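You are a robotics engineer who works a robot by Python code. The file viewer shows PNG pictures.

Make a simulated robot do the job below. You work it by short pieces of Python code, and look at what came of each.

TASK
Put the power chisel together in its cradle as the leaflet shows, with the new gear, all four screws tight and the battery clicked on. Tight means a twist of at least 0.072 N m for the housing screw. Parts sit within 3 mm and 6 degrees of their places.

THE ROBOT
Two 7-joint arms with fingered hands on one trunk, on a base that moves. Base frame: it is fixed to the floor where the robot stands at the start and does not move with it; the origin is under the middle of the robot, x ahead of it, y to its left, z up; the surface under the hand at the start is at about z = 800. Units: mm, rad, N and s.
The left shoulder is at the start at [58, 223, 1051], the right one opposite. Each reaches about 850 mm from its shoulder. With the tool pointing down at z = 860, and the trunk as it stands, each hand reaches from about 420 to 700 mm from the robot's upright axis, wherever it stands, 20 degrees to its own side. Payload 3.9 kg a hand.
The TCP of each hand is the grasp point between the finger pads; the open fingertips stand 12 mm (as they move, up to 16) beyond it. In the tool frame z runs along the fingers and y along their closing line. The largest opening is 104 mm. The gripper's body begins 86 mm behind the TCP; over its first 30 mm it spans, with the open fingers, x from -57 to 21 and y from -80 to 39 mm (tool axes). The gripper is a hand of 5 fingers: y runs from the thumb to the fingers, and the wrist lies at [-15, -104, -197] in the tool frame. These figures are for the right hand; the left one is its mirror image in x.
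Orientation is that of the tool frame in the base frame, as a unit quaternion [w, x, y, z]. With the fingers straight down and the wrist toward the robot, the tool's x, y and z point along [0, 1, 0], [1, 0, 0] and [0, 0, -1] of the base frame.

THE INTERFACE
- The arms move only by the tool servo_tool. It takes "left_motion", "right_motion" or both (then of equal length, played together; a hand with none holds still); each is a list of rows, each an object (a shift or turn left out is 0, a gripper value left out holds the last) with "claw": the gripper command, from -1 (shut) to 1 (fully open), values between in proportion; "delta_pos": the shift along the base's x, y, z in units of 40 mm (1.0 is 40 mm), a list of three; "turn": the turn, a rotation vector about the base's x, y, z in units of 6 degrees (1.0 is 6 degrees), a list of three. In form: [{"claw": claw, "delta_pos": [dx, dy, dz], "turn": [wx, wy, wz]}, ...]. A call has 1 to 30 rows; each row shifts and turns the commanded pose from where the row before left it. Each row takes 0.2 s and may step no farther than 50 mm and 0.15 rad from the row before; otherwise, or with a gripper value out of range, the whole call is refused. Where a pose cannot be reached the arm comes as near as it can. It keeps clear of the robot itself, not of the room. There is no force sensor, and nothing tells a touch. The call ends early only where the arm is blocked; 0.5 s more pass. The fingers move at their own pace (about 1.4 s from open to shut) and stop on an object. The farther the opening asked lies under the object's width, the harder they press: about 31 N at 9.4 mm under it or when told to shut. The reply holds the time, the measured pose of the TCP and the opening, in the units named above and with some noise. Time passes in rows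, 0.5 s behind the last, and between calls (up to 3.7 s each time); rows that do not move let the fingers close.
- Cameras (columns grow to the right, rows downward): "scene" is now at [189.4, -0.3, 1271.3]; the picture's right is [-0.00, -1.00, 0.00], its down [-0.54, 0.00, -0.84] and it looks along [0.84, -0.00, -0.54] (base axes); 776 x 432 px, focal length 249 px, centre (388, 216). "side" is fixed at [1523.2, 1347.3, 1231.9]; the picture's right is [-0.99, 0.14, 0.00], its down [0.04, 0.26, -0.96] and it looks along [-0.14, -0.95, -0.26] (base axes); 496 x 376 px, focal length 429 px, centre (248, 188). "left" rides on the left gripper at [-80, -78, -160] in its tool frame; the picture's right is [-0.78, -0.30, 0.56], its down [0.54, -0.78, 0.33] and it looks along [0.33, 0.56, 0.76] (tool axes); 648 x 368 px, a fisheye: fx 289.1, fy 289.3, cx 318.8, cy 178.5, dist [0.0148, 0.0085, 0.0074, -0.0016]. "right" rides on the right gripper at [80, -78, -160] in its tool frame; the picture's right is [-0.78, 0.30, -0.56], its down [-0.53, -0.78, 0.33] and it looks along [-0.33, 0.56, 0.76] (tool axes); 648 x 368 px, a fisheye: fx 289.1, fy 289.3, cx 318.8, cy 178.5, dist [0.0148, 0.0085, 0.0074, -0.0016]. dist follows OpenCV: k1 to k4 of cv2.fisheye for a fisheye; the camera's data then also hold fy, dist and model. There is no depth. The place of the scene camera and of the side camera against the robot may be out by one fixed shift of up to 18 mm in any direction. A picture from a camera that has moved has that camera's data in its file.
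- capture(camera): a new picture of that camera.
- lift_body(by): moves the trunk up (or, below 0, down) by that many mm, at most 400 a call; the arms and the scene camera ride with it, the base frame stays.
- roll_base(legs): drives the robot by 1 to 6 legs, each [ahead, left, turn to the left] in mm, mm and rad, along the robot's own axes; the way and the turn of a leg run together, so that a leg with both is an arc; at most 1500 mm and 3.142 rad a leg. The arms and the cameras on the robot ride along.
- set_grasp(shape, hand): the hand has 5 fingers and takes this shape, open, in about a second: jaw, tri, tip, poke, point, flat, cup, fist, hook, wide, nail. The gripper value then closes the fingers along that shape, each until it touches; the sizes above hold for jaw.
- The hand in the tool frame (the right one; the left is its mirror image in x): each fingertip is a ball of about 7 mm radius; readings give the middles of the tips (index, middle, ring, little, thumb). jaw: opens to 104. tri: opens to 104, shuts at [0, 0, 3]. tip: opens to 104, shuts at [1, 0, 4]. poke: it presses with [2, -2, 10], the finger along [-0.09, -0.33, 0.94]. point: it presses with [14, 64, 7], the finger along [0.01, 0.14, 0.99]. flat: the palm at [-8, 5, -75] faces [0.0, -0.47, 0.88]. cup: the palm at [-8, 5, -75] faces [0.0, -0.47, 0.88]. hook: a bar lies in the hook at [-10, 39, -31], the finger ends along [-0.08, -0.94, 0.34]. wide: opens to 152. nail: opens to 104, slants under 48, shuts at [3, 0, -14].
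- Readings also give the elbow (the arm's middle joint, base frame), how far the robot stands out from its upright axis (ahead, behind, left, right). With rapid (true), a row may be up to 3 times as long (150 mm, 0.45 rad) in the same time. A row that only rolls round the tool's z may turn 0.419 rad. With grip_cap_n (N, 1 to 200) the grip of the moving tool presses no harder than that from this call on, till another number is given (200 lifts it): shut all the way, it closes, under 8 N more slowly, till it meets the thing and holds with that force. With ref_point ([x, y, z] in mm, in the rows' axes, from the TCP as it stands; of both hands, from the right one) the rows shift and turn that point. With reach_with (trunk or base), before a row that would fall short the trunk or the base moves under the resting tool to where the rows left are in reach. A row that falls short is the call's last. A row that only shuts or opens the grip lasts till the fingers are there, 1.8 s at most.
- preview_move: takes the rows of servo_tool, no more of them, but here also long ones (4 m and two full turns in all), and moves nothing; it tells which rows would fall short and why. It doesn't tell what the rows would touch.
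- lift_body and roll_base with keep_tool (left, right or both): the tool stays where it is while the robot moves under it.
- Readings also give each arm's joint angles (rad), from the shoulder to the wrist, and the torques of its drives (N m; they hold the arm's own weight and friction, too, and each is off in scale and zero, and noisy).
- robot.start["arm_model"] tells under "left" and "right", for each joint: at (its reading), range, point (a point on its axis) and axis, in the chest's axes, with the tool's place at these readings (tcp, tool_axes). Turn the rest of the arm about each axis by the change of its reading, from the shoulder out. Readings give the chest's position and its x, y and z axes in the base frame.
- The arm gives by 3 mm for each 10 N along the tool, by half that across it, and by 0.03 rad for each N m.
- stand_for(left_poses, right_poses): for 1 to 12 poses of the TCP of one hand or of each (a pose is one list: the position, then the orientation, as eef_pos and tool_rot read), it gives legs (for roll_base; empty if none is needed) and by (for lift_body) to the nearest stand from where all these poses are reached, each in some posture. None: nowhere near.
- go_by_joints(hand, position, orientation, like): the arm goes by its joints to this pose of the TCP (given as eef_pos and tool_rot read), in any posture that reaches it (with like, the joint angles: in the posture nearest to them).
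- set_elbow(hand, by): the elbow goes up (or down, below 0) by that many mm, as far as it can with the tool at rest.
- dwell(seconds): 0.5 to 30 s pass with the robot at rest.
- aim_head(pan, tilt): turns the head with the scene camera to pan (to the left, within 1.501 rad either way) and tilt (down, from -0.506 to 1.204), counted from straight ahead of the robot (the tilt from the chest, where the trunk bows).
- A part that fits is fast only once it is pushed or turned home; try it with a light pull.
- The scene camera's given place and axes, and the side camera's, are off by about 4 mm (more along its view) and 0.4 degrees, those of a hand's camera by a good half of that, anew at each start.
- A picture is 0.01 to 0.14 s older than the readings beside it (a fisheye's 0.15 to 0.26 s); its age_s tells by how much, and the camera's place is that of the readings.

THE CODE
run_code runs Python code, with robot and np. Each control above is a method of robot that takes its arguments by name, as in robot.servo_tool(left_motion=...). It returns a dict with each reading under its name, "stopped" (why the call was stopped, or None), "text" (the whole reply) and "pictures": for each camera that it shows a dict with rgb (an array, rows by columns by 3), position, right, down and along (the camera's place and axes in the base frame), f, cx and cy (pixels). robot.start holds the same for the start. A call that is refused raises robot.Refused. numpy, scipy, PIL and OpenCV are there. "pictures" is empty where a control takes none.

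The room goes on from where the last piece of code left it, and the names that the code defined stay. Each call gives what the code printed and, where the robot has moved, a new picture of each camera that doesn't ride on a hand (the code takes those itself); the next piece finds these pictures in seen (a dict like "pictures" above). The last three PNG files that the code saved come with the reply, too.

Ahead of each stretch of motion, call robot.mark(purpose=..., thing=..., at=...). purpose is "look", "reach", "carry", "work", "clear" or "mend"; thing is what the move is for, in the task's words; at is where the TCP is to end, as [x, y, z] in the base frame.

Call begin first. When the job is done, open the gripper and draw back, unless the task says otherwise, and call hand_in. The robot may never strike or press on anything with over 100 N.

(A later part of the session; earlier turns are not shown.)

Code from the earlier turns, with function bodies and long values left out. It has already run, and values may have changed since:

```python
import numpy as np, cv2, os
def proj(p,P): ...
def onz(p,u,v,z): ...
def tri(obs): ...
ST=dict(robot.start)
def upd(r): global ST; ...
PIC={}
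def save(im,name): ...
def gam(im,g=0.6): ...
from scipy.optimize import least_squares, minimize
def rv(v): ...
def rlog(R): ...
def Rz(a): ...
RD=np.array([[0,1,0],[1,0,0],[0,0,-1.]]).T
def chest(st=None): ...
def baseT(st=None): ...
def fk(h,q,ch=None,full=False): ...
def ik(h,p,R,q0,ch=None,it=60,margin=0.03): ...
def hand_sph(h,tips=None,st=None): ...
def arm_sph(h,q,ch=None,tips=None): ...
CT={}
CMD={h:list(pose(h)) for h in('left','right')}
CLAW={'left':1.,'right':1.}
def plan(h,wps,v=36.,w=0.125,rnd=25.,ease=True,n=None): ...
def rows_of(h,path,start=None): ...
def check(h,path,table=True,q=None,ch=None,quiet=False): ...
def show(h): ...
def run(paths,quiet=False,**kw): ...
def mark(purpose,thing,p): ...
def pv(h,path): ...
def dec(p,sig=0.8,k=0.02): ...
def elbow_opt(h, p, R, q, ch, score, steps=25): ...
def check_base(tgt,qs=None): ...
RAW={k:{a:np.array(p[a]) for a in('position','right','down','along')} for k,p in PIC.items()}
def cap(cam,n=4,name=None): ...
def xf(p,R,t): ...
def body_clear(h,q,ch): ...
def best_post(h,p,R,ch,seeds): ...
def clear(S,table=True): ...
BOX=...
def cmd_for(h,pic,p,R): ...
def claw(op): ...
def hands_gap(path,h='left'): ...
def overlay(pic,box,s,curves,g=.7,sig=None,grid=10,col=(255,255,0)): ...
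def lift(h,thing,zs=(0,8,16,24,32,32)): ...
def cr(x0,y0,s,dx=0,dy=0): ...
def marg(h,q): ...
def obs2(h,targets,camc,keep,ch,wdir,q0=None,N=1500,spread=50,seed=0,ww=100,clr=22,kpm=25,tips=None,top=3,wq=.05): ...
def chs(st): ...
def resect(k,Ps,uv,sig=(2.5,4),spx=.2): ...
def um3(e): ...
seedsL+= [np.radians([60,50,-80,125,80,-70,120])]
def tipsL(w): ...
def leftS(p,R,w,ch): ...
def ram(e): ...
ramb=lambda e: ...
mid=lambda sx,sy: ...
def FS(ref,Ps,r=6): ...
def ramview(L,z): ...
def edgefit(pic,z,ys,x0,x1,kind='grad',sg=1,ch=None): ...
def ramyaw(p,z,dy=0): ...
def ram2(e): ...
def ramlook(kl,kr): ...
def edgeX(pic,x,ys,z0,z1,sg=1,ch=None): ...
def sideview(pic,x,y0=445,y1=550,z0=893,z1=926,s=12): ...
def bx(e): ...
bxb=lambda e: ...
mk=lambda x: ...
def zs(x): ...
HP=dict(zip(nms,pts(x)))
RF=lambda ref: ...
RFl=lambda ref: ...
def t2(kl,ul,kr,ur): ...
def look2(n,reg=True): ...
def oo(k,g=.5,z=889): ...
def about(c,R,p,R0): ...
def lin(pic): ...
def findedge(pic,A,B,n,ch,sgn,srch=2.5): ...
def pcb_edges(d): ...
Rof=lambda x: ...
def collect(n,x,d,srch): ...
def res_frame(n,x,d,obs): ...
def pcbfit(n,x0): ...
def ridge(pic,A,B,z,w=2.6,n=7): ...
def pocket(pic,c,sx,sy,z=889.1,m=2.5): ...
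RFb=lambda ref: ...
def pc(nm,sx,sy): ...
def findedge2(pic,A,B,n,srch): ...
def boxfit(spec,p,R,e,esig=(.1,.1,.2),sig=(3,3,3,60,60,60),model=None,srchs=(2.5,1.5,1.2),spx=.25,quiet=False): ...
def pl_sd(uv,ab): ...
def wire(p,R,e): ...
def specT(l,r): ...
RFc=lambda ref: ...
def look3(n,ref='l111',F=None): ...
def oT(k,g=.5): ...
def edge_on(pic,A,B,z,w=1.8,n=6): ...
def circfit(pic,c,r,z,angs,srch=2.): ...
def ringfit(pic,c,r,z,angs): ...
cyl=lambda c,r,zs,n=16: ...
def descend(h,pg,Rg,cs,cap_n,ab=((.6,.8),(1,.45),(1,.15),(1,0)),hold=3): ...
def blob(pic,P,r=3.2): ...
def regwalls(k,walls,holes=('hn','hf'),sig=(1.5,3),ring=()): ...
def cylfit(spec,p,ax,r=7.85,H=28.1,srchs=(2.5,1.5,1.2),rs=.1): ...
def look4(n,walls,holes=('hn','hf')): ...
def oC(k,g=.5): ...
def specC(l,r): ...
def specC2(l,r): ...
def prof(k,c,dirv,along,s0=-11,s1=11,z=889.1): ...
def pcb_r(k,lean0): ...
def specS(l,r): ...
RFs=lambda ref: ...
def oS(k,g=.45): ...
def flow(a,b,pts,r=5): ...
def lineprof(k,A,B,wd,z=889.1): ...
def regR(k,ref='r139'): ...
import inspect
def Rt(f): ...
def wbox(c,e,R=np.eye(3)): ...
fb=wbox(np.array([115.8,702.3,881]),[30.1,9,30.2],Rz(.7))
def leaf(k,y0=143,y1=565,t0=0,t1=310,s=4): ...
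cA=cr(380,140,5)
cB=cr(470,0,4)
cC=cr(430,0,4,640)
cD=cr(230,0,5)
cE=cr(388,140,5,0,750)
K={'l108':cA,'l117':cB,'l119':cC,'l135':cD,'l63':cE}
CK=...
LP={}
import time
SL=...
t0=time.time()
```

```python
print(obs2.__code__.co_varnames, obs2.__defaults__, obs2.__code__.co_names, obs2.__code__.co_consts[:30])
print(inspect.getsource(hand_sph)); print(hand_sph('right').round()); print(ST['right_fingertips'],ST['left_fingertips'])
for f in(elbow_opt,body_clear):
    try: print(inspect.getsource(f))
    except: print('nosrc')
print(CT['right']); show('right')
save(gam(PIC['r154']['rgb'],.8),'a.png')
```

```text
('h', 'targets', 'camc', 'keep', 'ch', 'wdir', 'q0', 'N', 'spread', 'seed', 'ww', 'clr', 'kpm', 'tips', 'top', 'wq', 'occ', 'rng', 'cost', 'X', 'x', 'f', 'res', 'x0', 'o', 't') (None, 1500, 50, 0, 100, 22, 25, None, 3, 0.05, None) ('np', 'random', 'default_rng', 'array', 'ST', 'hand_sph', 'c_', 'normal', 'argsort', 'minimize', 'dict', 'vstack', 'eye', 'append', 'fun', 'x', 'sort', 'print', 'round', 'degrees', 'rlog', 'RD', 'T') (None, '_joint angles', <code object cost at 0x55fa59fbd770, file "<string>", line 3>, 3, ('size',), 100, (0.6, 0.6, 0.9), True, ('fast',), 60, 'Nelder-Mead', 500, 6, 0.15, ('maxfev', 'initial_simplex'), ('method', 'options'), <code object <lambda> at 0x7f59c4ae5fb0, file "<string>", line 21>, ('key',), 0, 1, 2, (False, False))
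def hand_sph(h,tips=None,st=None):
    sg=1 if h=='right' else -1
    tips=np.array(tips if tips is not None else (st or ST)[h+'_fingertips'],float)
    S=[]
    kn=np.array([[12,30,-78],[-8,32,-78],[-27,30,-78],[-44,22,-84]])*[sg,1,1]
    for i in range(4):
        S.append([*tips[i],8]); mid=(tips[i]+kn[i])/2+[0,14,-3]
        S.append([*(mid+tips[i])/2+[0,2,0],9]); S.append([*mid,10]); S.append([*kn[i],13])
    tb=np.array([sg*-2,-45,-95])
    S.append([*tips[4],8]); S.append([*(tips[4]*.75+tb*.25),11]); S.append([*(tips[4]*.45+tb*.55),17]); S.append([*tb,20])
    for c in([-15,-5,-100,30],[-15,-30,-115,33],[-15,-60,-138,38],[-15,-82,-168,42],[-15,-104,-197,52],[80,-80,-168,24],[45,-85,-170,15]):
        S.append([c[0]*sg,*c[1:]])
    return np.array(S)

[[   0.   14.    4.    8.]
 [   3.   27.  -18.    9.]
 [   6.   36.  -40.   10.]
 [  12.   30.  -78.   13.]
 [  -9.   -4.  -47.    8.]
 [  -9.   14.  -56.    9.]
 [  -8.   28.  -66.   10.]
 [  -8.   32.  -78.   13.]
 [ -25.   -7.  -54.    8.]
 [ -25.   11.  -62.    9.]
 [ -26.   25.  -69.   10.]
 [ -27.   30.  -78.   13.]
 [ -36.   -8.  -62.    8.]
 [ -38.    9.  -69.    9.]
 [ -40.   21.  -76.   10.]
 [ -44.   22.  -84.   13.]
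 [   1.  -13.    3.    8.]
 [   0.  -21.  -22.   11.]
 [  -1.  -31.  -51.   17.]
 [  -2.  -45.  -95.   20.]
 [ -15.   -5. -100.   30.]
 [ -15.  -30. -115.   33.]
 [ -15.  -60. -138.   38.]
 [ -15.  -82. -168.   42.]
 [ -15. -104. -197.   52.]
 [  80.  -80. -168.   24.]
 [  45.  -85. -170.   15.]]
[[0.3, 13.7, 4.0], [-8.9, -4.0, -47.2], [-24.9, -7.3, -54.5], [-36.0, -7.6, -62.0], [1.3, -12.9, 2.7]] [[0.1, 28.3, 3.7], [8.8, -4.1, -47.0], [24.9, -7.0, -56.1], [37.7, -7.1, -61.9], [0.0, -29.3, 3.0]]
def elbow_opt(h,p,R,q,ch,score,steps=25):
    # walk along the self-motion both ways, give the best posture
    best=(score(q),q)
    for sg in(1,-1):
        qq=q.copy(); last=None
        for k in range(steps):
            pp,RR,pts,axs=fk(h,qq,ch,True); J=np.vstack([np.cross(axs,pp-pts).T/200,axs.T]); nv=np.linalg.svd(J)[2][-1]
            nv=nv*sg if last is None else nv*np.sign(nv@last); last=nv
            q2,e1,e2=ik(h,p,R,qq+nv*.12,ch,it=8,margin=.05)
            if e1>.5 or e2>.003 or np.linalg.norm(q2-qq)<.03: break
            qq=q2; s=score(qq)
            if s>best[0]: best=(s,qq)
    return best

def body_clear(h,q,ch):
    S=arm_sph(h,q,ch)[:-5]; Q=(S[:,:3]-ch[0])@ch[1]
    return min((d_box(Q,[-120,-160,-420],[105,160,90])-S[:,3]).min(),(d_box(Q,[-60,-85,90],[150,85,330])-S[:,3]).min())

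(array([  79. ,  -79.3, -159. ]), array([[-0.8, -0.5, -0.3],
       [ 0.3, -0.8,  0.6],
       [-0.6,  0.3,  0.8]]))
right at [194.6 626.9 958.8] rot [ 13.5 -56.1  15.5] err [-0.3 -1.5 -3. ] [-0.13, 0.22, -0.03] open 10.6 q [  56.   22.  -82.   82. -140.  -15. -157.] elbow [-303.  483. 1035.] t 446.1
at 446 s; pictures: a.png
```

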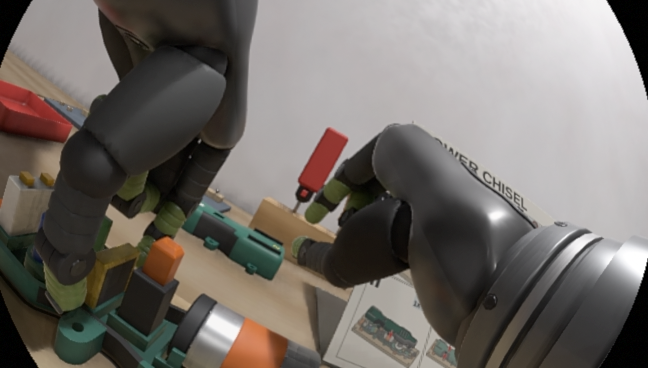

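```python
from scipy.optimize import minimize
def campic(h,p,R):
    base=PIC['r154' if h=='right' else 'l154']; d={k:base[k] for k in base}; M=R@CT[h][1]
    d.update(position=p+R@CT[h][0],right=M[:,0],down=M[:,1],along=M[:,2]); return d
def obs3(h,targets,camc,keep,ch=None,q0=None,N=800,spread=40,wq=10,tips=None,seed=0,top=3,kpm=25,clr=22,wc=1.):
    ch=ch or chest(); q0=np.array(ST[h+'_joint angles']) if q0 is None else q0; T=np.array(targets,float); camc=np.array(camc,float)
    H=hand_sph(h,tips); R0=fk(h,q0,ch)[1]; rng=np.random.default_rng(seed)
    def mk(x): R=rv(x[3:])@R0; c=camc+x[:3]*100; return c-R@CT[h][0],R,c
    def cost(x,fast=False,full=False):
        p,R,c=mk(x); pic=campic(h,p,R); v=T-c; d=np.linalg.norm(v,axis=1); u=v/d[:,None]; ang=np.degrees(np.arccos(u@pic['along'])); uv=proj(pic,T)
        fov=np.maximum(ang-56,0).sum()*5+np.maximum(np.abs(uv[:,1]-184)-160,0).sum()
        S=np.c_[p+H[:,:3]@R.T,H[:,3]]; A=S[:-2]; t=np.clip((A[:,:3]-c)@u.T,0,d); occ=(np.linalg.norm(A[:,None,:3]-(c+t[...,None]*u),axis=2)-A[:,3:]).min(0)
        k=(np.linalg.norm(S[:,None,:3]-keep[None,:,:3],axis=2)-S[:,3:]-keep[None,:,3]).min(); cm=min(a for a,b in clear(S).values())
        f=wc*np.linalg.norm(c-camc)+fov+4*np.maximum(6-occ,0).sum()+5*max(kpm-k,0)+5*max(clr-cm,0)+10*np.linalg.norm(x[3:])
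        if fast: return f
        q,e1,e2=ik(h,p,R,q0,ch,it=25); S=arm_sph(h,q,ch,tips); k=(np.linalg.norm(S[:,None,:3]-keep[None,:,:3],axis=2)-S[:,3:]-keep[None,:,3]).min(); cm=min(a for a,b in clear(S).values())
        bc=body_clear(h,q,ch); f+=10*e1+1000*e2+4*max(18-marg(h,q),0)+4*max(30-np.degrees(q[3]),0)+5*max(kpm-k,0)+5*max(clr-cm,0)+wq*np.linalg.norm(q-q0)+2*max(25-bc,0)
        return dict(f=f,p=p,R=R,cam=c,q=q,uv=uv,d=d,occ=occ,keep=k,clr=cm,body=bc) if full else f
    X=np.c_[rng.normal(size=(N,3))*spread/100,rng.normal(size=(N,3))*.7]; X=X[np.argsort([cost(x,True) for x in X])[:40]]; X=X[np.argsort([cost(x) for x in X])[:top]]
    res=sorted([cost(minimize(cost,x,method='Nelder-Mead',options=dict(maxfev=400,initial_simplex=np.vstack([x,x+np.eye(6)*.15]))).x,full=True) for x in X],key=lambda r:r['f'])
    for r in res: print(round(r['f']),'p',r['p'].round(),'cam',r['cam'].round(),'rot',np.degrees(rlog(r['R']@RD.T)).round(),'q',np.degrees(r['q']).round(),'uv',r['uv'].round().tolist(),'d',r['d'].round(),'occ',r['occ'].round(),'keep',round(r['keep']),'clr',r['clr'],'body',round(r['body']))
    return res
JAWL=np.array([[-6,33,4],[11,33,4],[27,34,0],[42,33,-16],[0,-33,3.]])
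Rpl_=Rz(-179.7)@RD; Ppl_=np.array([116,628,915.])
qpl,_,_=ik('left',Ppl_,Rpl_,np.radians([89,21,-107,66,134,-76,-100]))
keep=np.vstack([arm_sph('left',qpl,tips=JAWL)]+[[[116,y,z,42] for y in range(480,790,25) for z in(905,940,970)]])
res=obs3('right',[[82,629,897],[84,692,893],[89,496,893],[84,770,893]],[-40,590,930],keep)
```

```text
125 p [ 38. 543. 964.] cam [-142.  570.  895.] rot [ 23. -88.  10.] q [  39.   36.  -75.   78. -142.  -64. -154.] uv [[173.0, 298.0], [102.0, 275.0], [340.0, 344.0], [36.0, 242.0]] d [231. 257. 242. 302.] occ [52. 52. 16. 52.] keep 25 clr 54.0 body 206
129 p [ 35. 552. 970.] cam [-155.  567.  935.] rot [ 20. -76.  14.] q [  44.   44.  -79.   89. -143.  -49. -154.] uv [[187.0, 286.0], [124.0, 259.0], [338.0, 344.0], [65.0, 223.0]] d [248. 273. 258. 317.] occ [52. 52. 16. 52.] keep 25 clr 61.0 body 209
141 p [-53. 568. 817.] cam [-136.  602.  989.] rot [ 29. -11. -29.] q [  15.   44.  -43.  114. -137.   42. -139.] uv [[205.0, 30.0], [130.0, 46.0], [364.0, 25.0], [51.0, 66.0]] d [238. 257. 267. 293.] occ [52. 52. 44. 52.] keep 104 clr 22.0 body 162
at 446 s; pictures: none, as the robot has not moved
```

```python
ro=res[1]
def both_check(paths):
    n=max(len(p) for p in paths.values()); P={h:list(p)+[p[-1]]*(n-len(p)) for h,p in paths.items()}
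    q={h:np.array(ST[h+'_joint angles']) for h in('left','right')}; g=[]
    for i in range(n):
        S={}
        for h in q:
            if h in P: q[h]=ik(h,P[h][i][0],P[h][i][1],q[h])[0]
            S[h]=arm_sph(h,q[h])
        A,B=S['left'],S['right']; g.append(round((np.linalg.norm(A[:,None,:3]-B[None,:,:3],axis=2)-A[:,None,3]-B[None,:,3]).min()))
    print('gap',g)
    for h in P: check(h,P[h])
    return P
BOX['works']=([97,450,880],[135,775,920]); BOX['btn']=([108,673,880],[124,688,933])
Rlid=Rz(2.7)@RD; Plid=np.array([361.5,779,886.])
pl=CMD['left'][0]
pL=plan('left',[(pl+[0,3,52],None,None,22),([200,745,985],Rlid,claw(60)),(Plid+[0,0,75],Rlid,claw(80))]); pL+=[pL[-1]]*3
pR=[(CMD['right'][0],CMD['right'][1],CLAW['right'])]*1+plan('right',[(CMD['right'][0]+[-60,-45,14],None,None),(ro['p'],ro['R'],None)],v=26)
P=both_check({'left':pL,'right':pR})
r=robot.preview_move(left_motion=rows_of('left',P['left']),right_motion=rows_of('right',P['right'])); print(r['text'][:300])
```

```text
gap [54, 56, 67, 78, 88, 120, 152, 189, 226, 256, 276, 285, 285, 285, 285]
left 15 rows; ik err 0.0 q [ 103.   53. -117.  100.   57.  -78.  103.] {'cradle': (10.0, 0, 0), 'lid': (49.0, 0, 11), 'works': (1.0, 0, 0), 'btn': (19.0, 0, 0), 'table': (42.0, 0, 0)}
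right 15 rows; ik err 0.0 q [  45.   44.  -81.   89. -142.  -50. -155.] {'cradle': (52.0, 16, 0), 'works': (26.0, 18, 0), 'btn': (56.0, 18, 0)}
every row is in reach
left fingertips at the last pose, as now bent (base frame): [[1393.0, 466.0, 957.0], [1373.0, 493.0, 1008.0], [1381.0, 507.0, 1016.0], [1388.0, 517.0, 1023.0], [1349.0, 502.0, 957.0]]
right fingertips at the last pose, as now bent (base frame): [[983.0, 531.0, 981.0], [929.0, 5
at 446 s; pictures: scene, side
```

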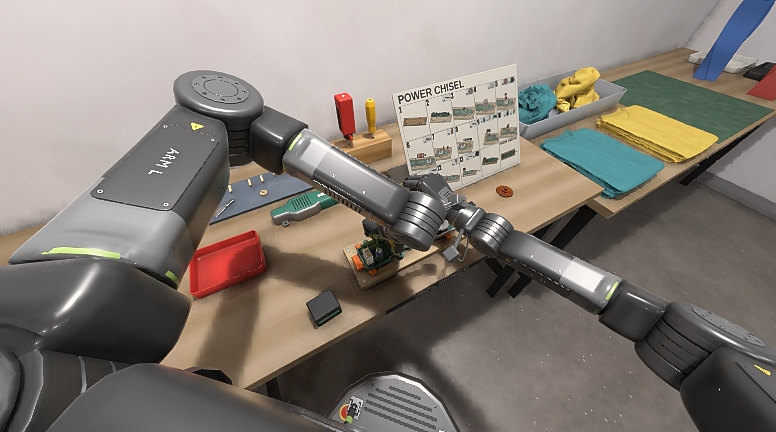

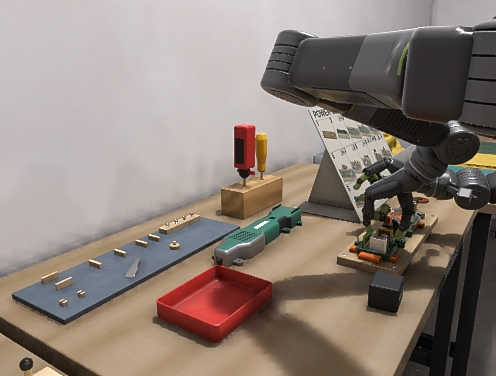

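```python
print([np.round(p[0]).tolist() for p in P['left'][:6]])
mark('reach','lid',Plid)
run({h:P[h][:5] for h in P})
cap('left',4,'l155')
run({h:P[h][5:] for h in P})
r=upd(robot.set_grasp(shape='jaw',hand='left')); CLAW['left']=1.
cap('left',4,'l156'); cap('right',4,'r156'); show('left'); print(ST['left_fingertips'])
save(cv2.resize(gam(dec(PIC['l155'],1.)['rgb'],.8),None,fx=2.5,fy=2.5,interpolation=cv2.INTER_CUBIC),'a.png')
save(cv2.resize(gam(dec(PIC['l156'],1.)['rgb'],.8),None,fx=2.5,fy=2.5,interpolation=cv2.INTER_CUBIC),'b.png')
save(cv2.resize(gam(dec(PIC['r156'],.8)['rgb'],.8),None,fx=2.5,fy=2.5,interpolation=cv2.INTER_CUBIC),'c.png')
```

```text
[[116.0, 706.0, 914.0], [116.0, 707.0, 931.0], [119.0, 709.0, 951.0], [136.0, 717.0, 964.0], [164.0, 729.0, 974.0], [194.0, 741.0, 981.0]]
left at [165.8 728.9 973.2] rot [ 0.3 -0.4  2.2] err [ 1.4 -0.5 -0.7] [0.33, -0.39, 0.3] open 50.8 q [ 103.   34. -112.  121.   64.  -98.  135.] elbow [ 229.  972. 1265.] t 448.2
right at [132.2 583.2 973.6] rot [ 13.9 -57.6  15.2] err [-0.1 -1.1 -1. ] [-0.01, 0.04, -0.26] open 10.6 q [  57.   35.  -83.   91. -140.  -19. -154.] elbow [-364.  455. 1054.] t 448.2
left at [364.  781.  959.9] rot [ 0.3 -0.2  2.7] err [ 2.5  2.  -1.1] [0.27, -0.24, -0.03] open 78.3 q [ 103.   53. -116.  100.   56.  -78.  103.] elbow [ 240. 1079. 1248.] t 450.7
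right at [ 36.5 551.  968.2] rot [ 19.8 -75.6  13.7] err [ 1.1 -1.3 -2.2] [0.16, 0.09, -0.17] open 10.6 q [  45.   44.  -81.   89. -141.  -50. -155.] elbow [-438.  466. 1033.] t 450.7
left at [364.  780.8 959.9] rot [ 0.3 -0.2  2.7] err [ 2.5  1.8 -1.1] [0.27, -0.24, -0.03] open 94.6 q [ 103.   53. -116.  100.   56.  -78.  103.] elbow [ 240. 1079. 1248.] t 451.6
[[-6.0, 57.6, 3.4], [11.0, 53.0, 4.6], [27.9, 51.9, 1.9], [44.1, 47.2, -14.2], [-1.4, -59.7, 2.0]]
at 456 s; pictures: scene, side, a.png, b.png, c.png
```

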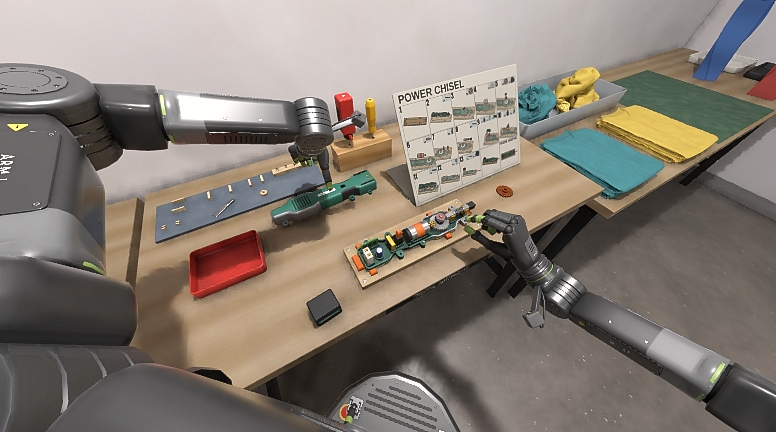

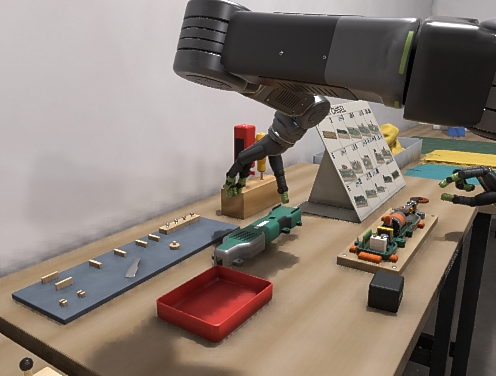

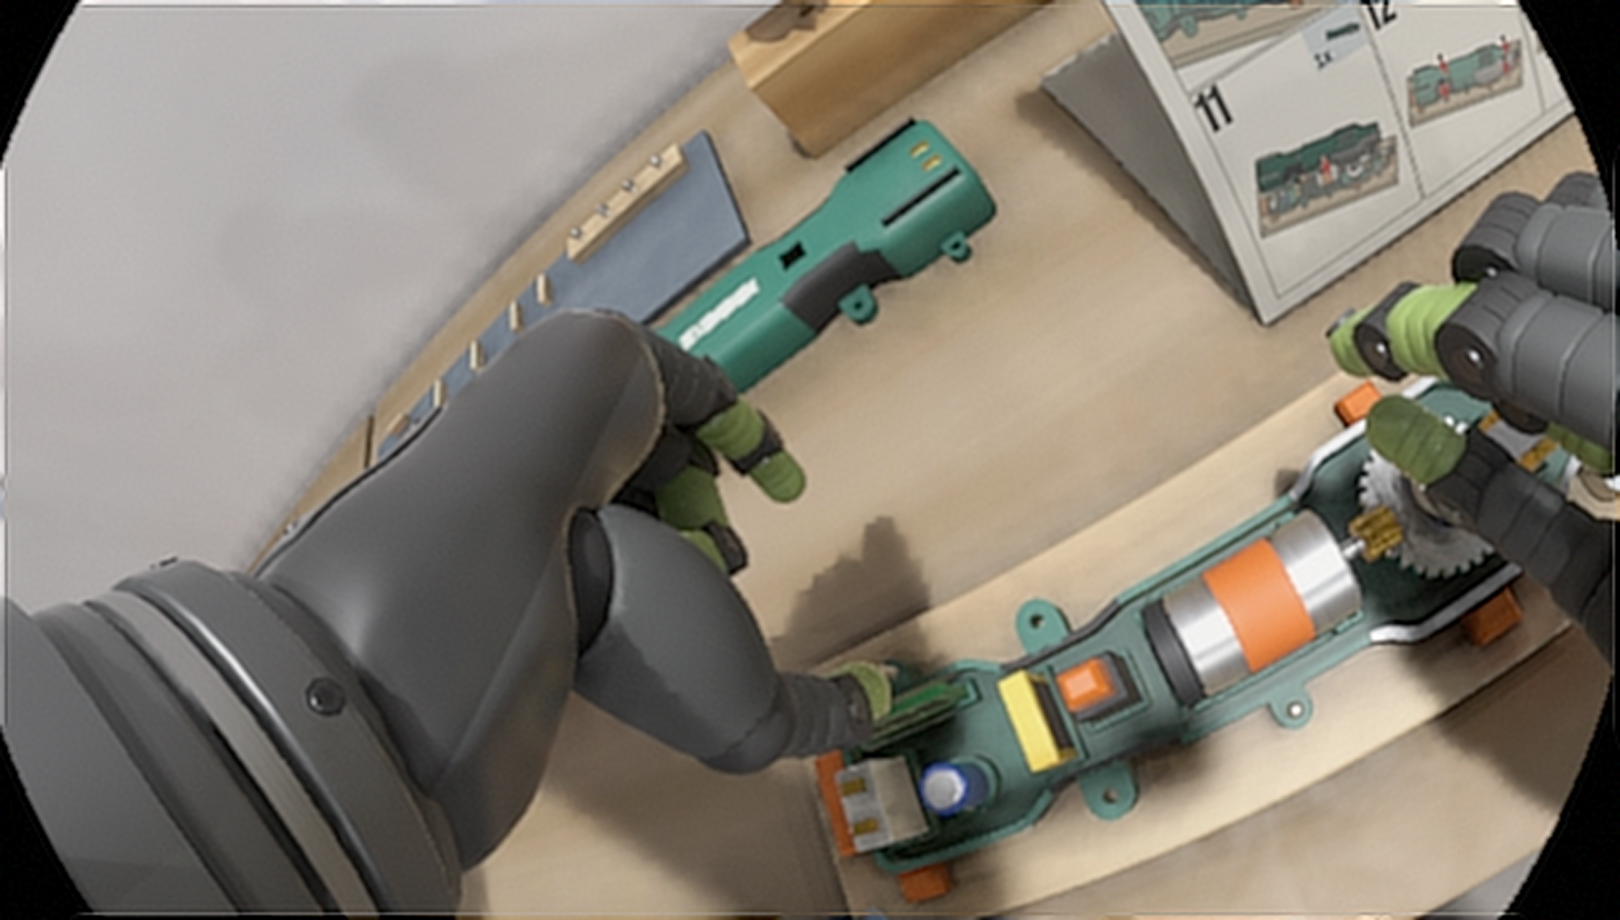

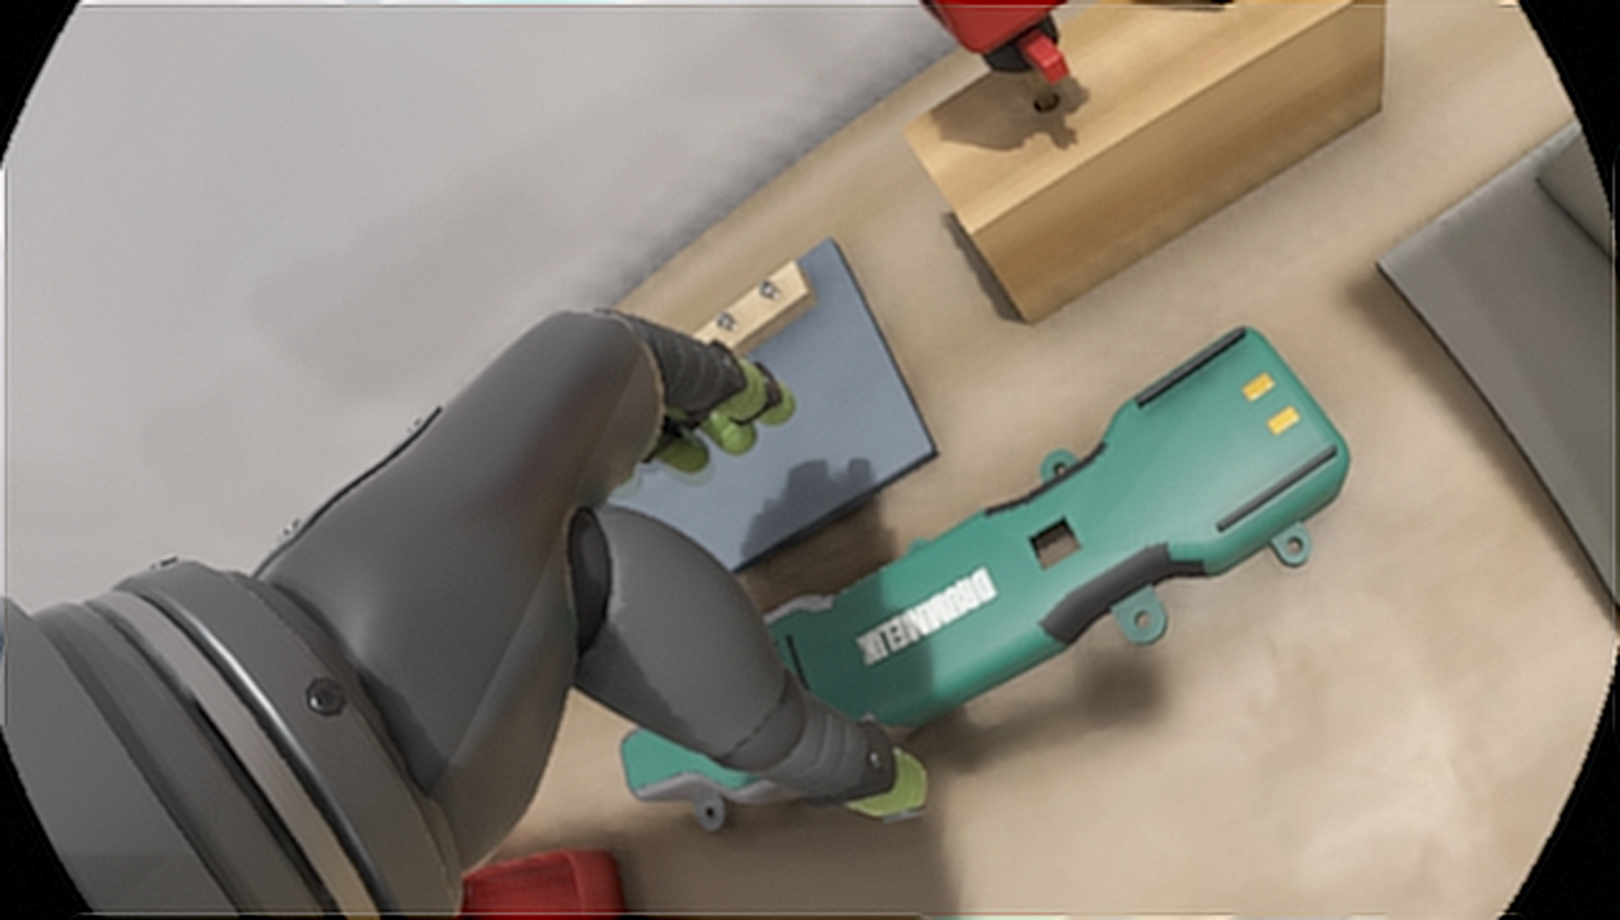

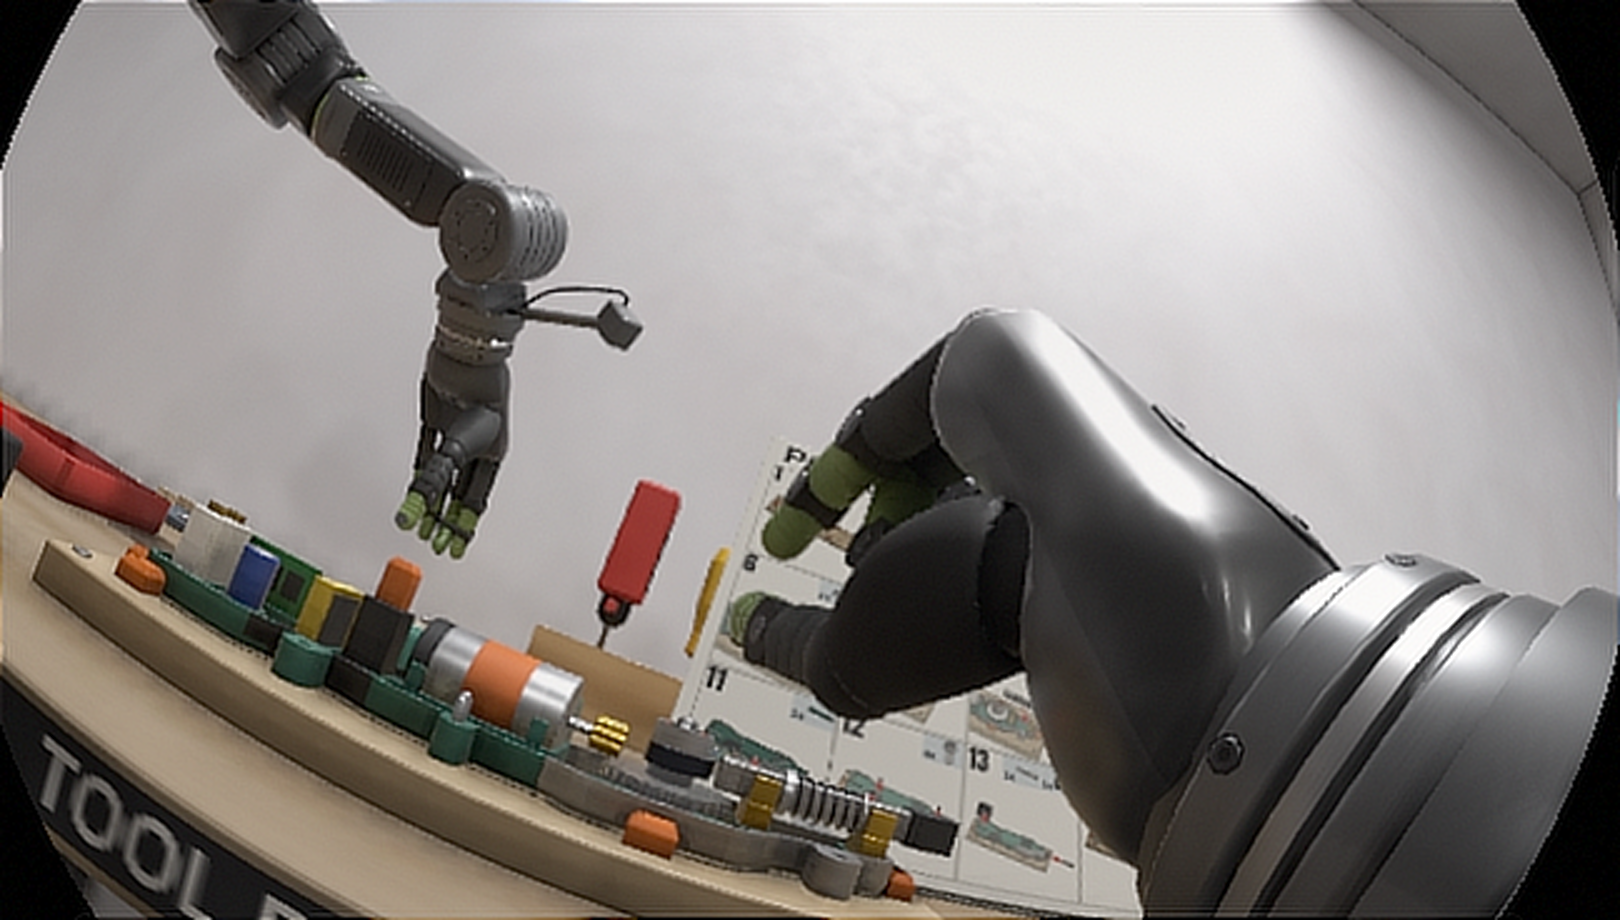

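```python
cap('left',6,'l156')
c=cr(0,0,2.5)
resect('l155',[HP['hn'],HP['hf'],[82,629,900.6]],[proj(PIC['l155'],blob(PIC['l155'],HP['hn'])),proj(PIC['l155'],blob(PIC['l155'],HP['hf'])),c([(1296,709)])[0]])
mods=wbox(np.array([136.4,747,881]),[3.6,44,31.8],Rz(.3))+fb+[np.array([[82,629,900.6],HP['hn'],HP['hf'],[152.6,749.3,900.6],[89,496.3,891],[144.6,496.9,891]])]
save(overlay(PIC['l155'],(310,220,540,368),7,mods,g=.6),'a.png')
save(overlay(PIC['r156'],(30,190,400,368),5,mods,g=.7),'b.png')
save(overlay(PIC['l156'],(240,120,560,340),5,[np.array(list(LP.values()))],g=.8,col=(255,0,0)),'c.png')
```

```text
resect [-1.5 -1.   2.  -0.7 -1.9 -2.2] [[0.2, -1.5], [-0.4, -0.0], [0.1, 0.6]]
at 461 s; pictures: a.png, b.png, c.png
```

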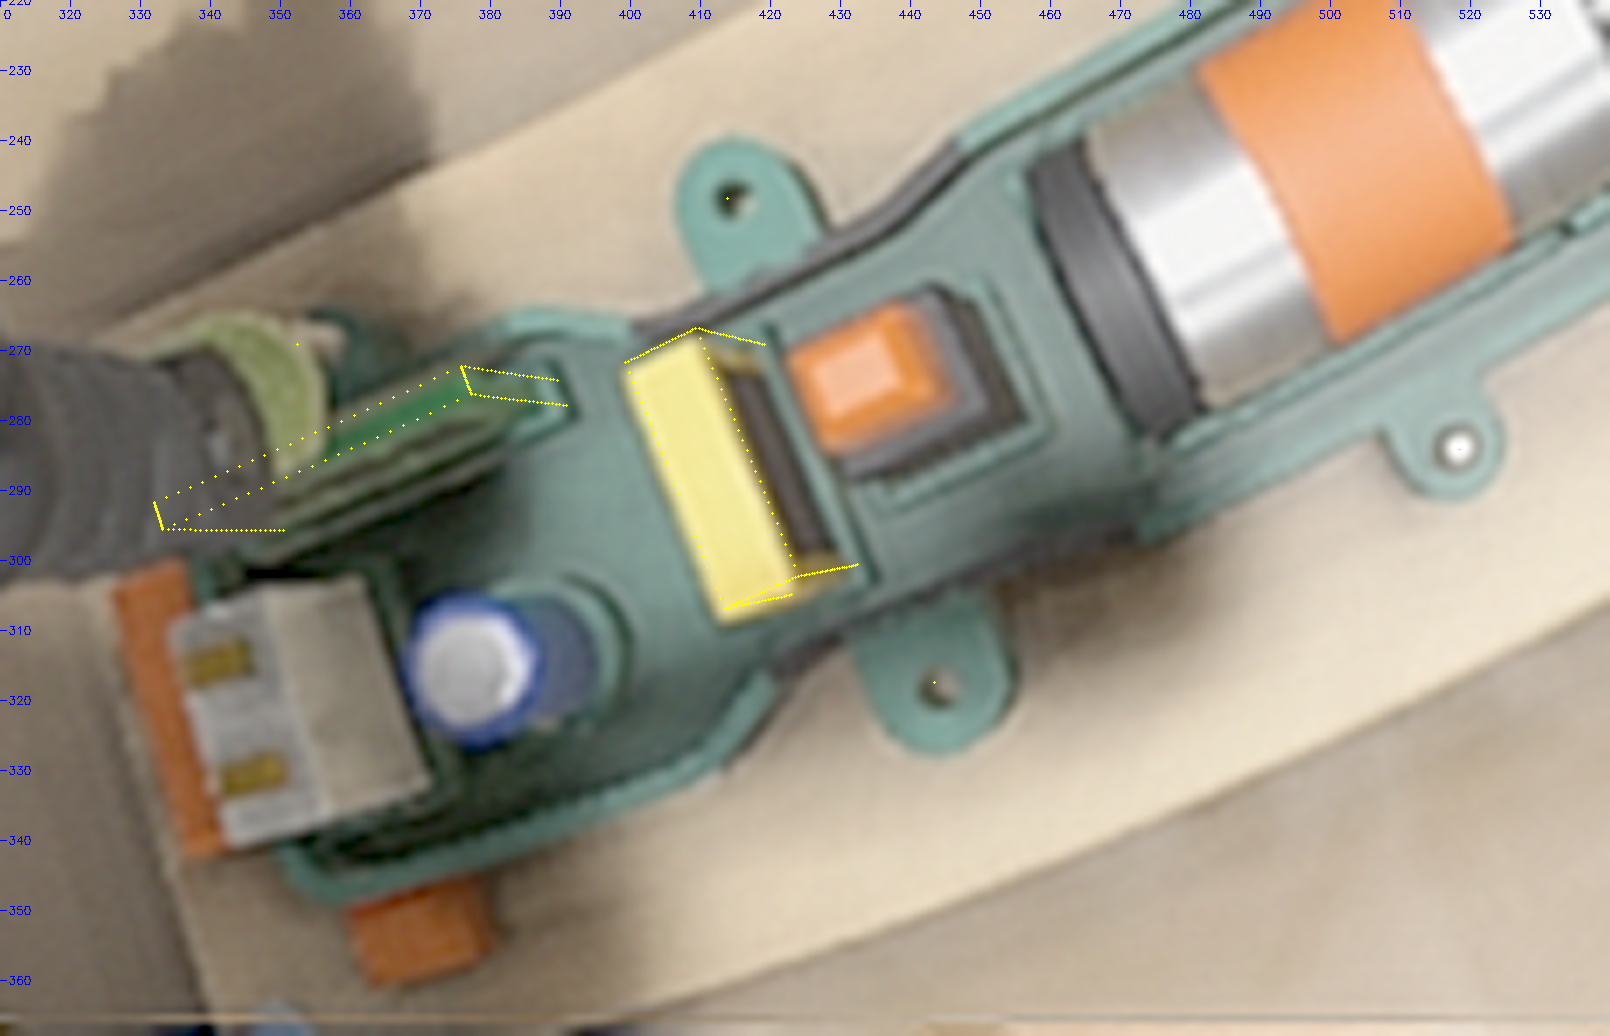

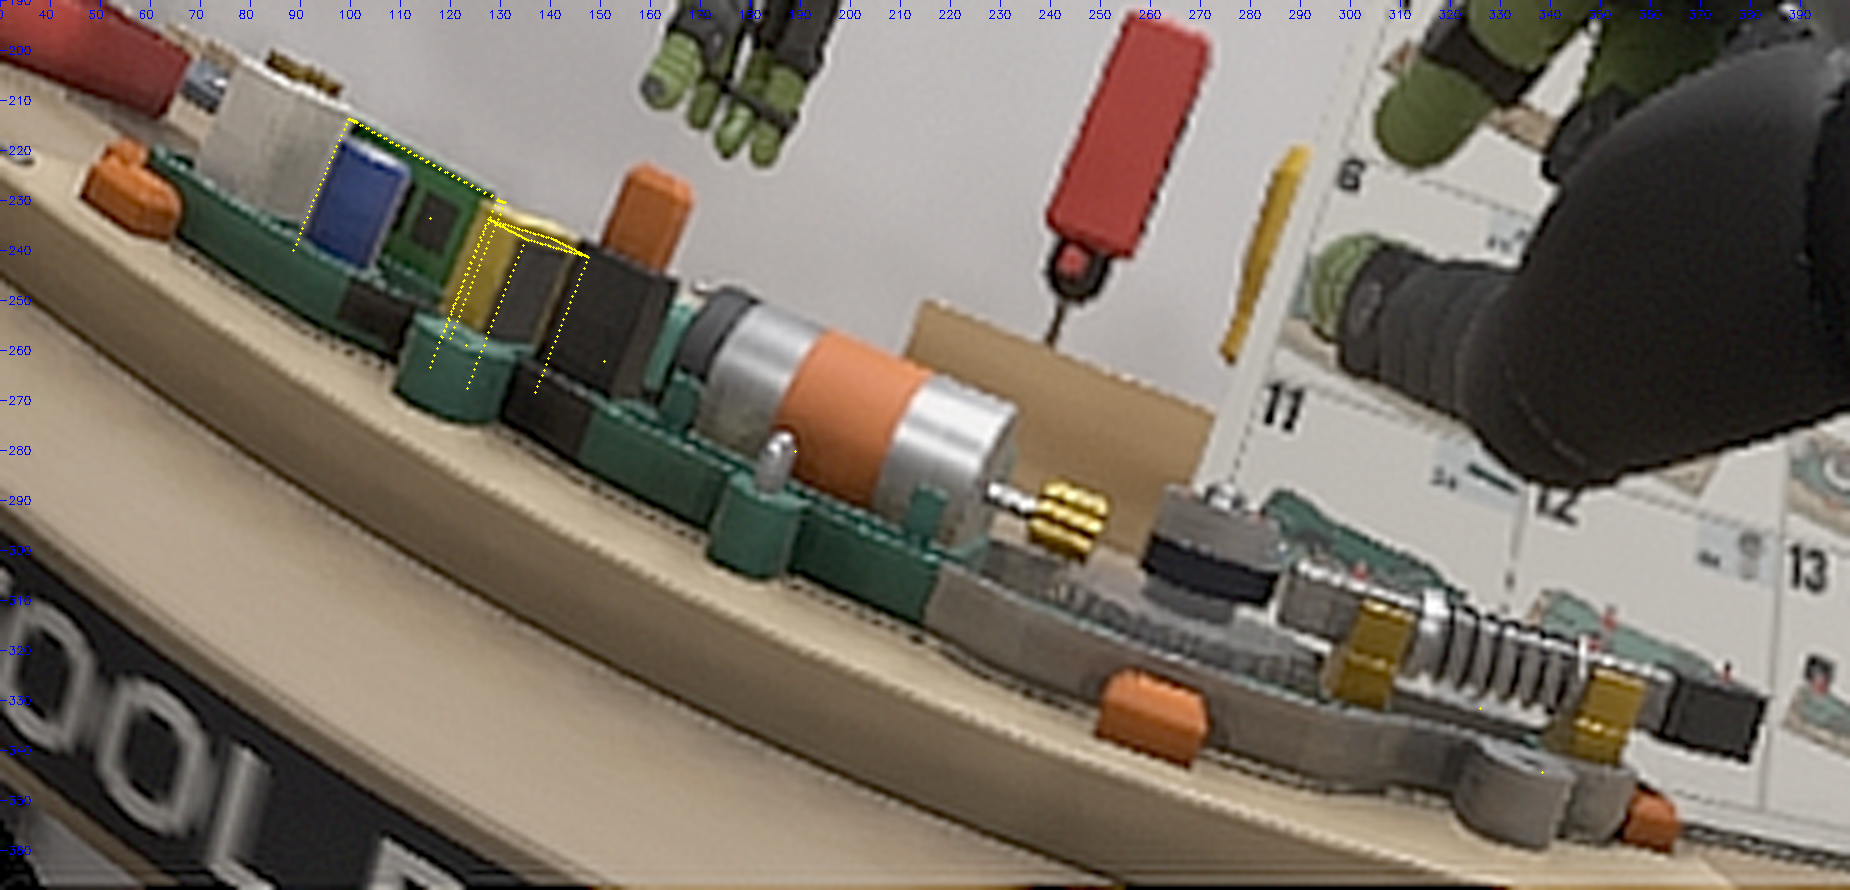

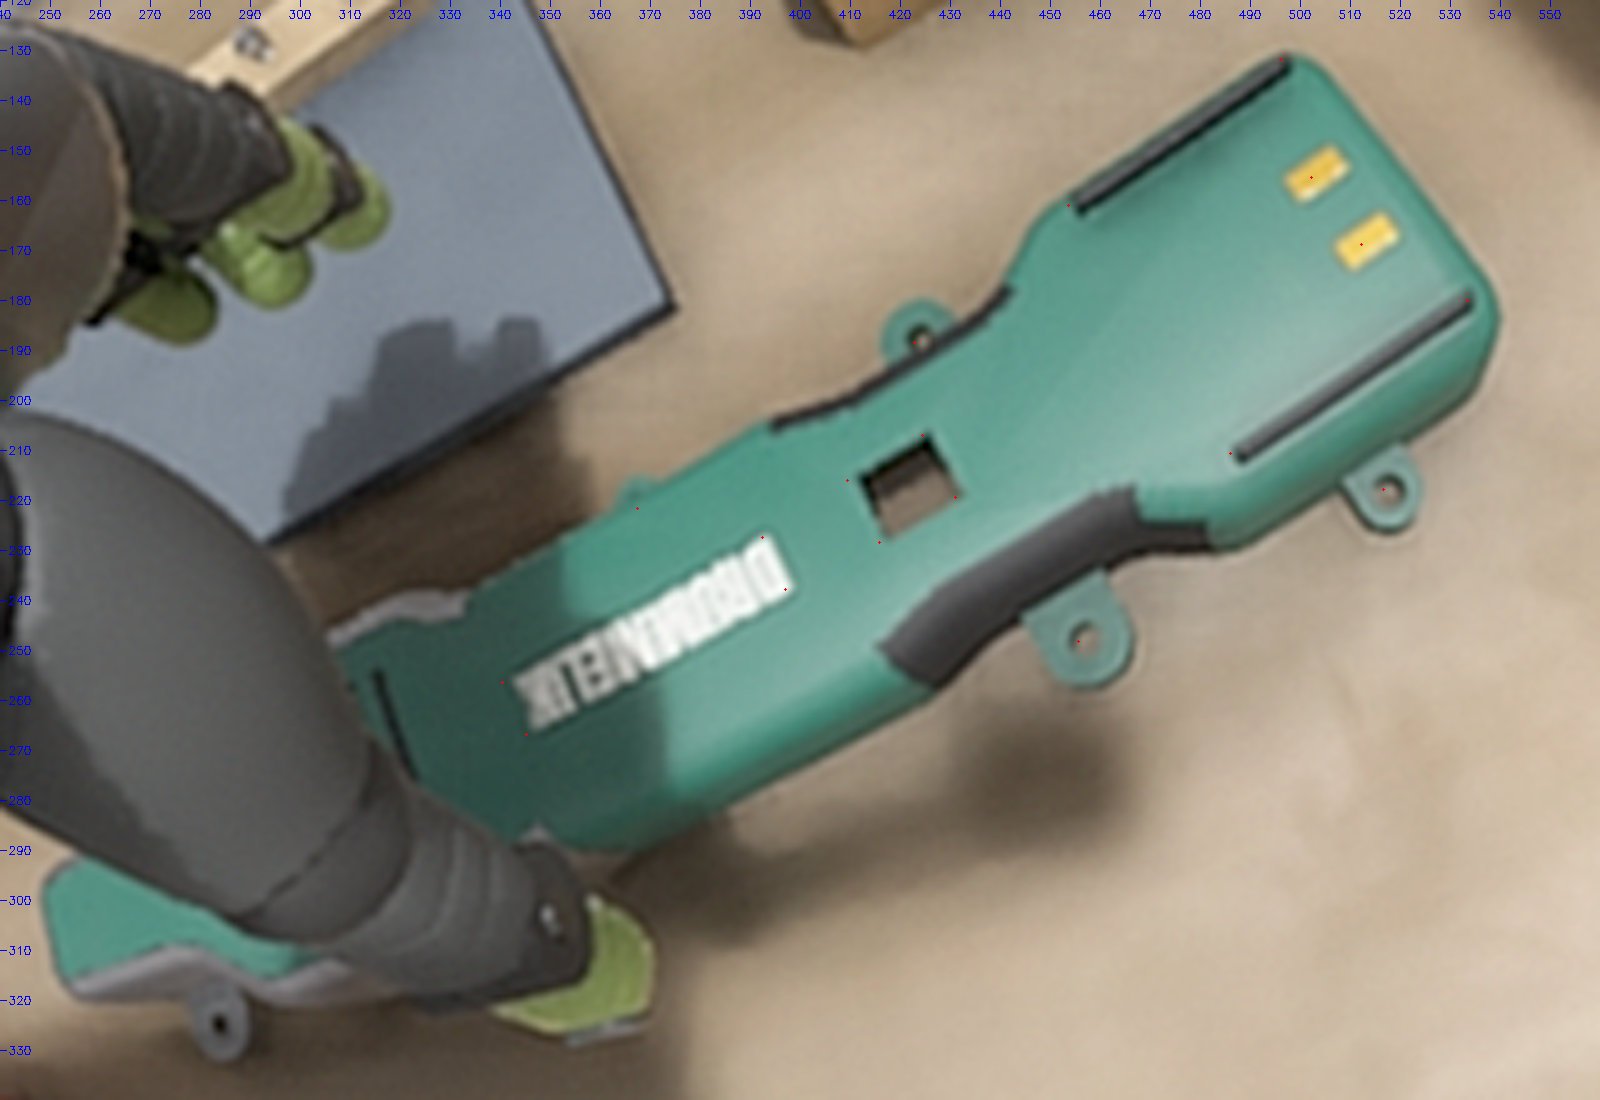

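```python
cF=cr(240,120,5); K['l156']=cF
for n,uv in {'hX+':(921,341),'hX-':(1085,638),'dX-':(1390,489),'w1':(930,431),'w2':(967,494),'w3':(891,540),'w4':(857,477),'c+':(1317,174),'c-':(1367,241),'rail+f':(1076,203),'rail-f':(1237,452),'rail+r':(1287,57),'rail-r':(1470,295),'txt1':(770,534),'txt2':(796,584),'txt3':(535,731),'txt4':(511,680)}.items(): CK[n]['l156']=uv
CK['fX+']={'l63':(517,1068)}; CK['fX-']={'l63':(567,1362),'l156':(219,1024)}
# lid frame = final table coordinates
Rl0=Rz(-177.6); ol=np.array([115.8,692.6,891.]); pl0=np.array([364.5,714.75,860.])   # P_table = pl0+Rl0@(M-ol)
fix={'hX+':(83.97,692.2),'hX-':(147.66,693.0),'fX+':(89.0,496.3),'fX-':(144.6,496.9),'dX+':(82,629),'dX-':(152.6,749.3)}
LP['fX+']=np.array([382.7,911.5,868]); LP['fX-']=np.array([327.7,908.5,868])
names=list(CK); ks=list(K)
M0=np.array([ol+Rl0.T@(LP[n]-pl0) for n in names])
def camx(p,x): c0=p['position']; return xf(p,rv(x[3:]/1000),c0+x[:3]-rv(x[3:]/1000)@c0)
def f(x,full=False):
    M=M0+x[:3*len(names)].reshape(-1,3); xc=x[3*len(names):-3].reshape(-1,6); R=Rz(x[-1])@Rl0; p=pl0+[x[-3],x[-2],0]
    out=[]
    for j,k in enumerate(ks):
        pic=camx(PIC[k],xc[j]); idx=[i for i,n in enumerate(names) if k in CK[n]]
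        out.append((proj(pic,p+(M[idx]-ol)@R.T)-np.array(K[k]([CK[names[i]][k] for i in idx]))).ravel()/.25)
    if full: return M,xc,p,R,out
    out.append((xc/[2,2,1.5,5,5,5]).ravel())
    zl=np.array([M[names.index(n),2] for n in fix]); out.append((zl-zl.mean())/.3)
    for n,v in fix.items(): out.append((M[names.index(n),:2]-v)/.4)
    zt=np.array([M[names.index(n),2] for n in('w1','w2','w3','w4','txt1','txt2','txt3','txt4')]); out.append((zt-zt.mean())/.3)
    return np.concatenate(out)
o=least_squares(f,np.zeros(3*len(names)+6*len(ks)+3),loss='soft_l1'); M,xc,pl1,Rl1,out=f(o.x,True)
LM={n:M[i] for i,n in enumerate(names)}
for n in names: print(n,LM[n].round(2).tolist())
for k,x,r in zip(ks,xc,out): print(k,x.round(1),(r.std()*.25).round(2))
print(pl1,np.degrees(rlog(Rl1)))
```

```text
hX+ [83.5, 692.28, 898.7]
hX- [147.33, 692.65, 898.69]
dX+ [83.09, 629.36, 898.73]
dX- [152.78, 749.4, 898.79]
w1 [109.43, 687.59, 923.84]
w2 [121.74, 687.67, 923.83]
w3 [121.91, 673.39, 924.02]
w4 [109.64, 673.2, 923.85]
c+ [107.95, 764.13, 923.44]
c- [122.03, 764.18, 923.59]
rail+f [90.7, 727.63, 927.84]
rail-f [139.68, 728.1, 927.74]
rail+r [90.07, 771.16, 928.2]
rail-r [139.69, 771.55, 928.0]
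txt1 [110.93, 656.01, 924.14]
txt2 [121.11, 656.02, 924.08]
txt3 [121.85, 603.34, 923.9]
txt4 [111.47, 602.89, 924.6]
fX+ [89.37, 496.24, 898.68]
fX- [144.28, 496.78, 898.73]
l108 [-0.3 -0.5  0.6 -1.5  1.2  1.9] 0.24
l117 [ 0.2 -0.1  0.8  3.4 -1.2  3.5] 0.15
l119 [ 1.1 -0.9  0.8  3.8  0.4  2.2] 0.12
l135 [-0.9  0.8 -2.1 -6.4  1.1 -0.7] 0.25
l63 [ 0.9 -0.5 -1.1 -0.1  2.6 -4.1] 0.19
l156 [-0.9  1.5  0.1 -6.5 -1.   1. ] 0.23
[364.2 713.4 860. ] [  -0.    -0.  -177.6]
at 461 s; pictures: none, as the robot has not moved
```

```python
q=camx(PIC['l156'],xc[ks.index('l156')]); PIC['l156'].update({a:q[a] for a in('position','right','down','along')}); RAW.pop('l156',None)
LM['dX+'][:2]=[82.9,629.3]; LM['dX-'][:2]=[152.7,749.35]
Gl=np.array([116.2,628,915.]); Pg=pl1+Rl1@(Gl-ol); Rg=Rz(2.7)@RD
pg,Rgc=cmd_for('left',PIC['l156'],Pg,Rg); print(Pg,pg,np.degrees(rlog(Rgc@RD.T)))
mark('reach','lid',pg)
descend('left',pg,Rgc,(92,80,72,66),25,ab=((.6,.7),(1,.35),(1,.1),(1,0)),hold=4)
cap('left',4,'l157')
save(overlay(PIC['l157'],(200,20,648,368),3,[np.array([pl1+Rl1@(v-ol) for v in LM.values()])],g=.8,col=(255,0,0)),'a.png')
```

```text
[361.1 777.9 884. ] [358.6 777.2 884.4] [0.1 0.3 2.7]
left at [358.5 775.6 884.1] rot [0.5 0.2 2.4] err [-0.1 -1.6 -0.3] [0.33, -0.13, -0.29] open 43.5 q [  94.   50. -119.   96.   51.  -72.  109.] elbow [ 244. 1058. 1220.] t 464.1
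[[-5.1, 30.6, 3.9], [11.3, 31.2, 4.4], [27.4, 29.6, -0.3], [42.4, 30.4, -12.4], [-0.8, -31.2, 2.8]]
at 464 s; pictures: scene, side, a.png
```

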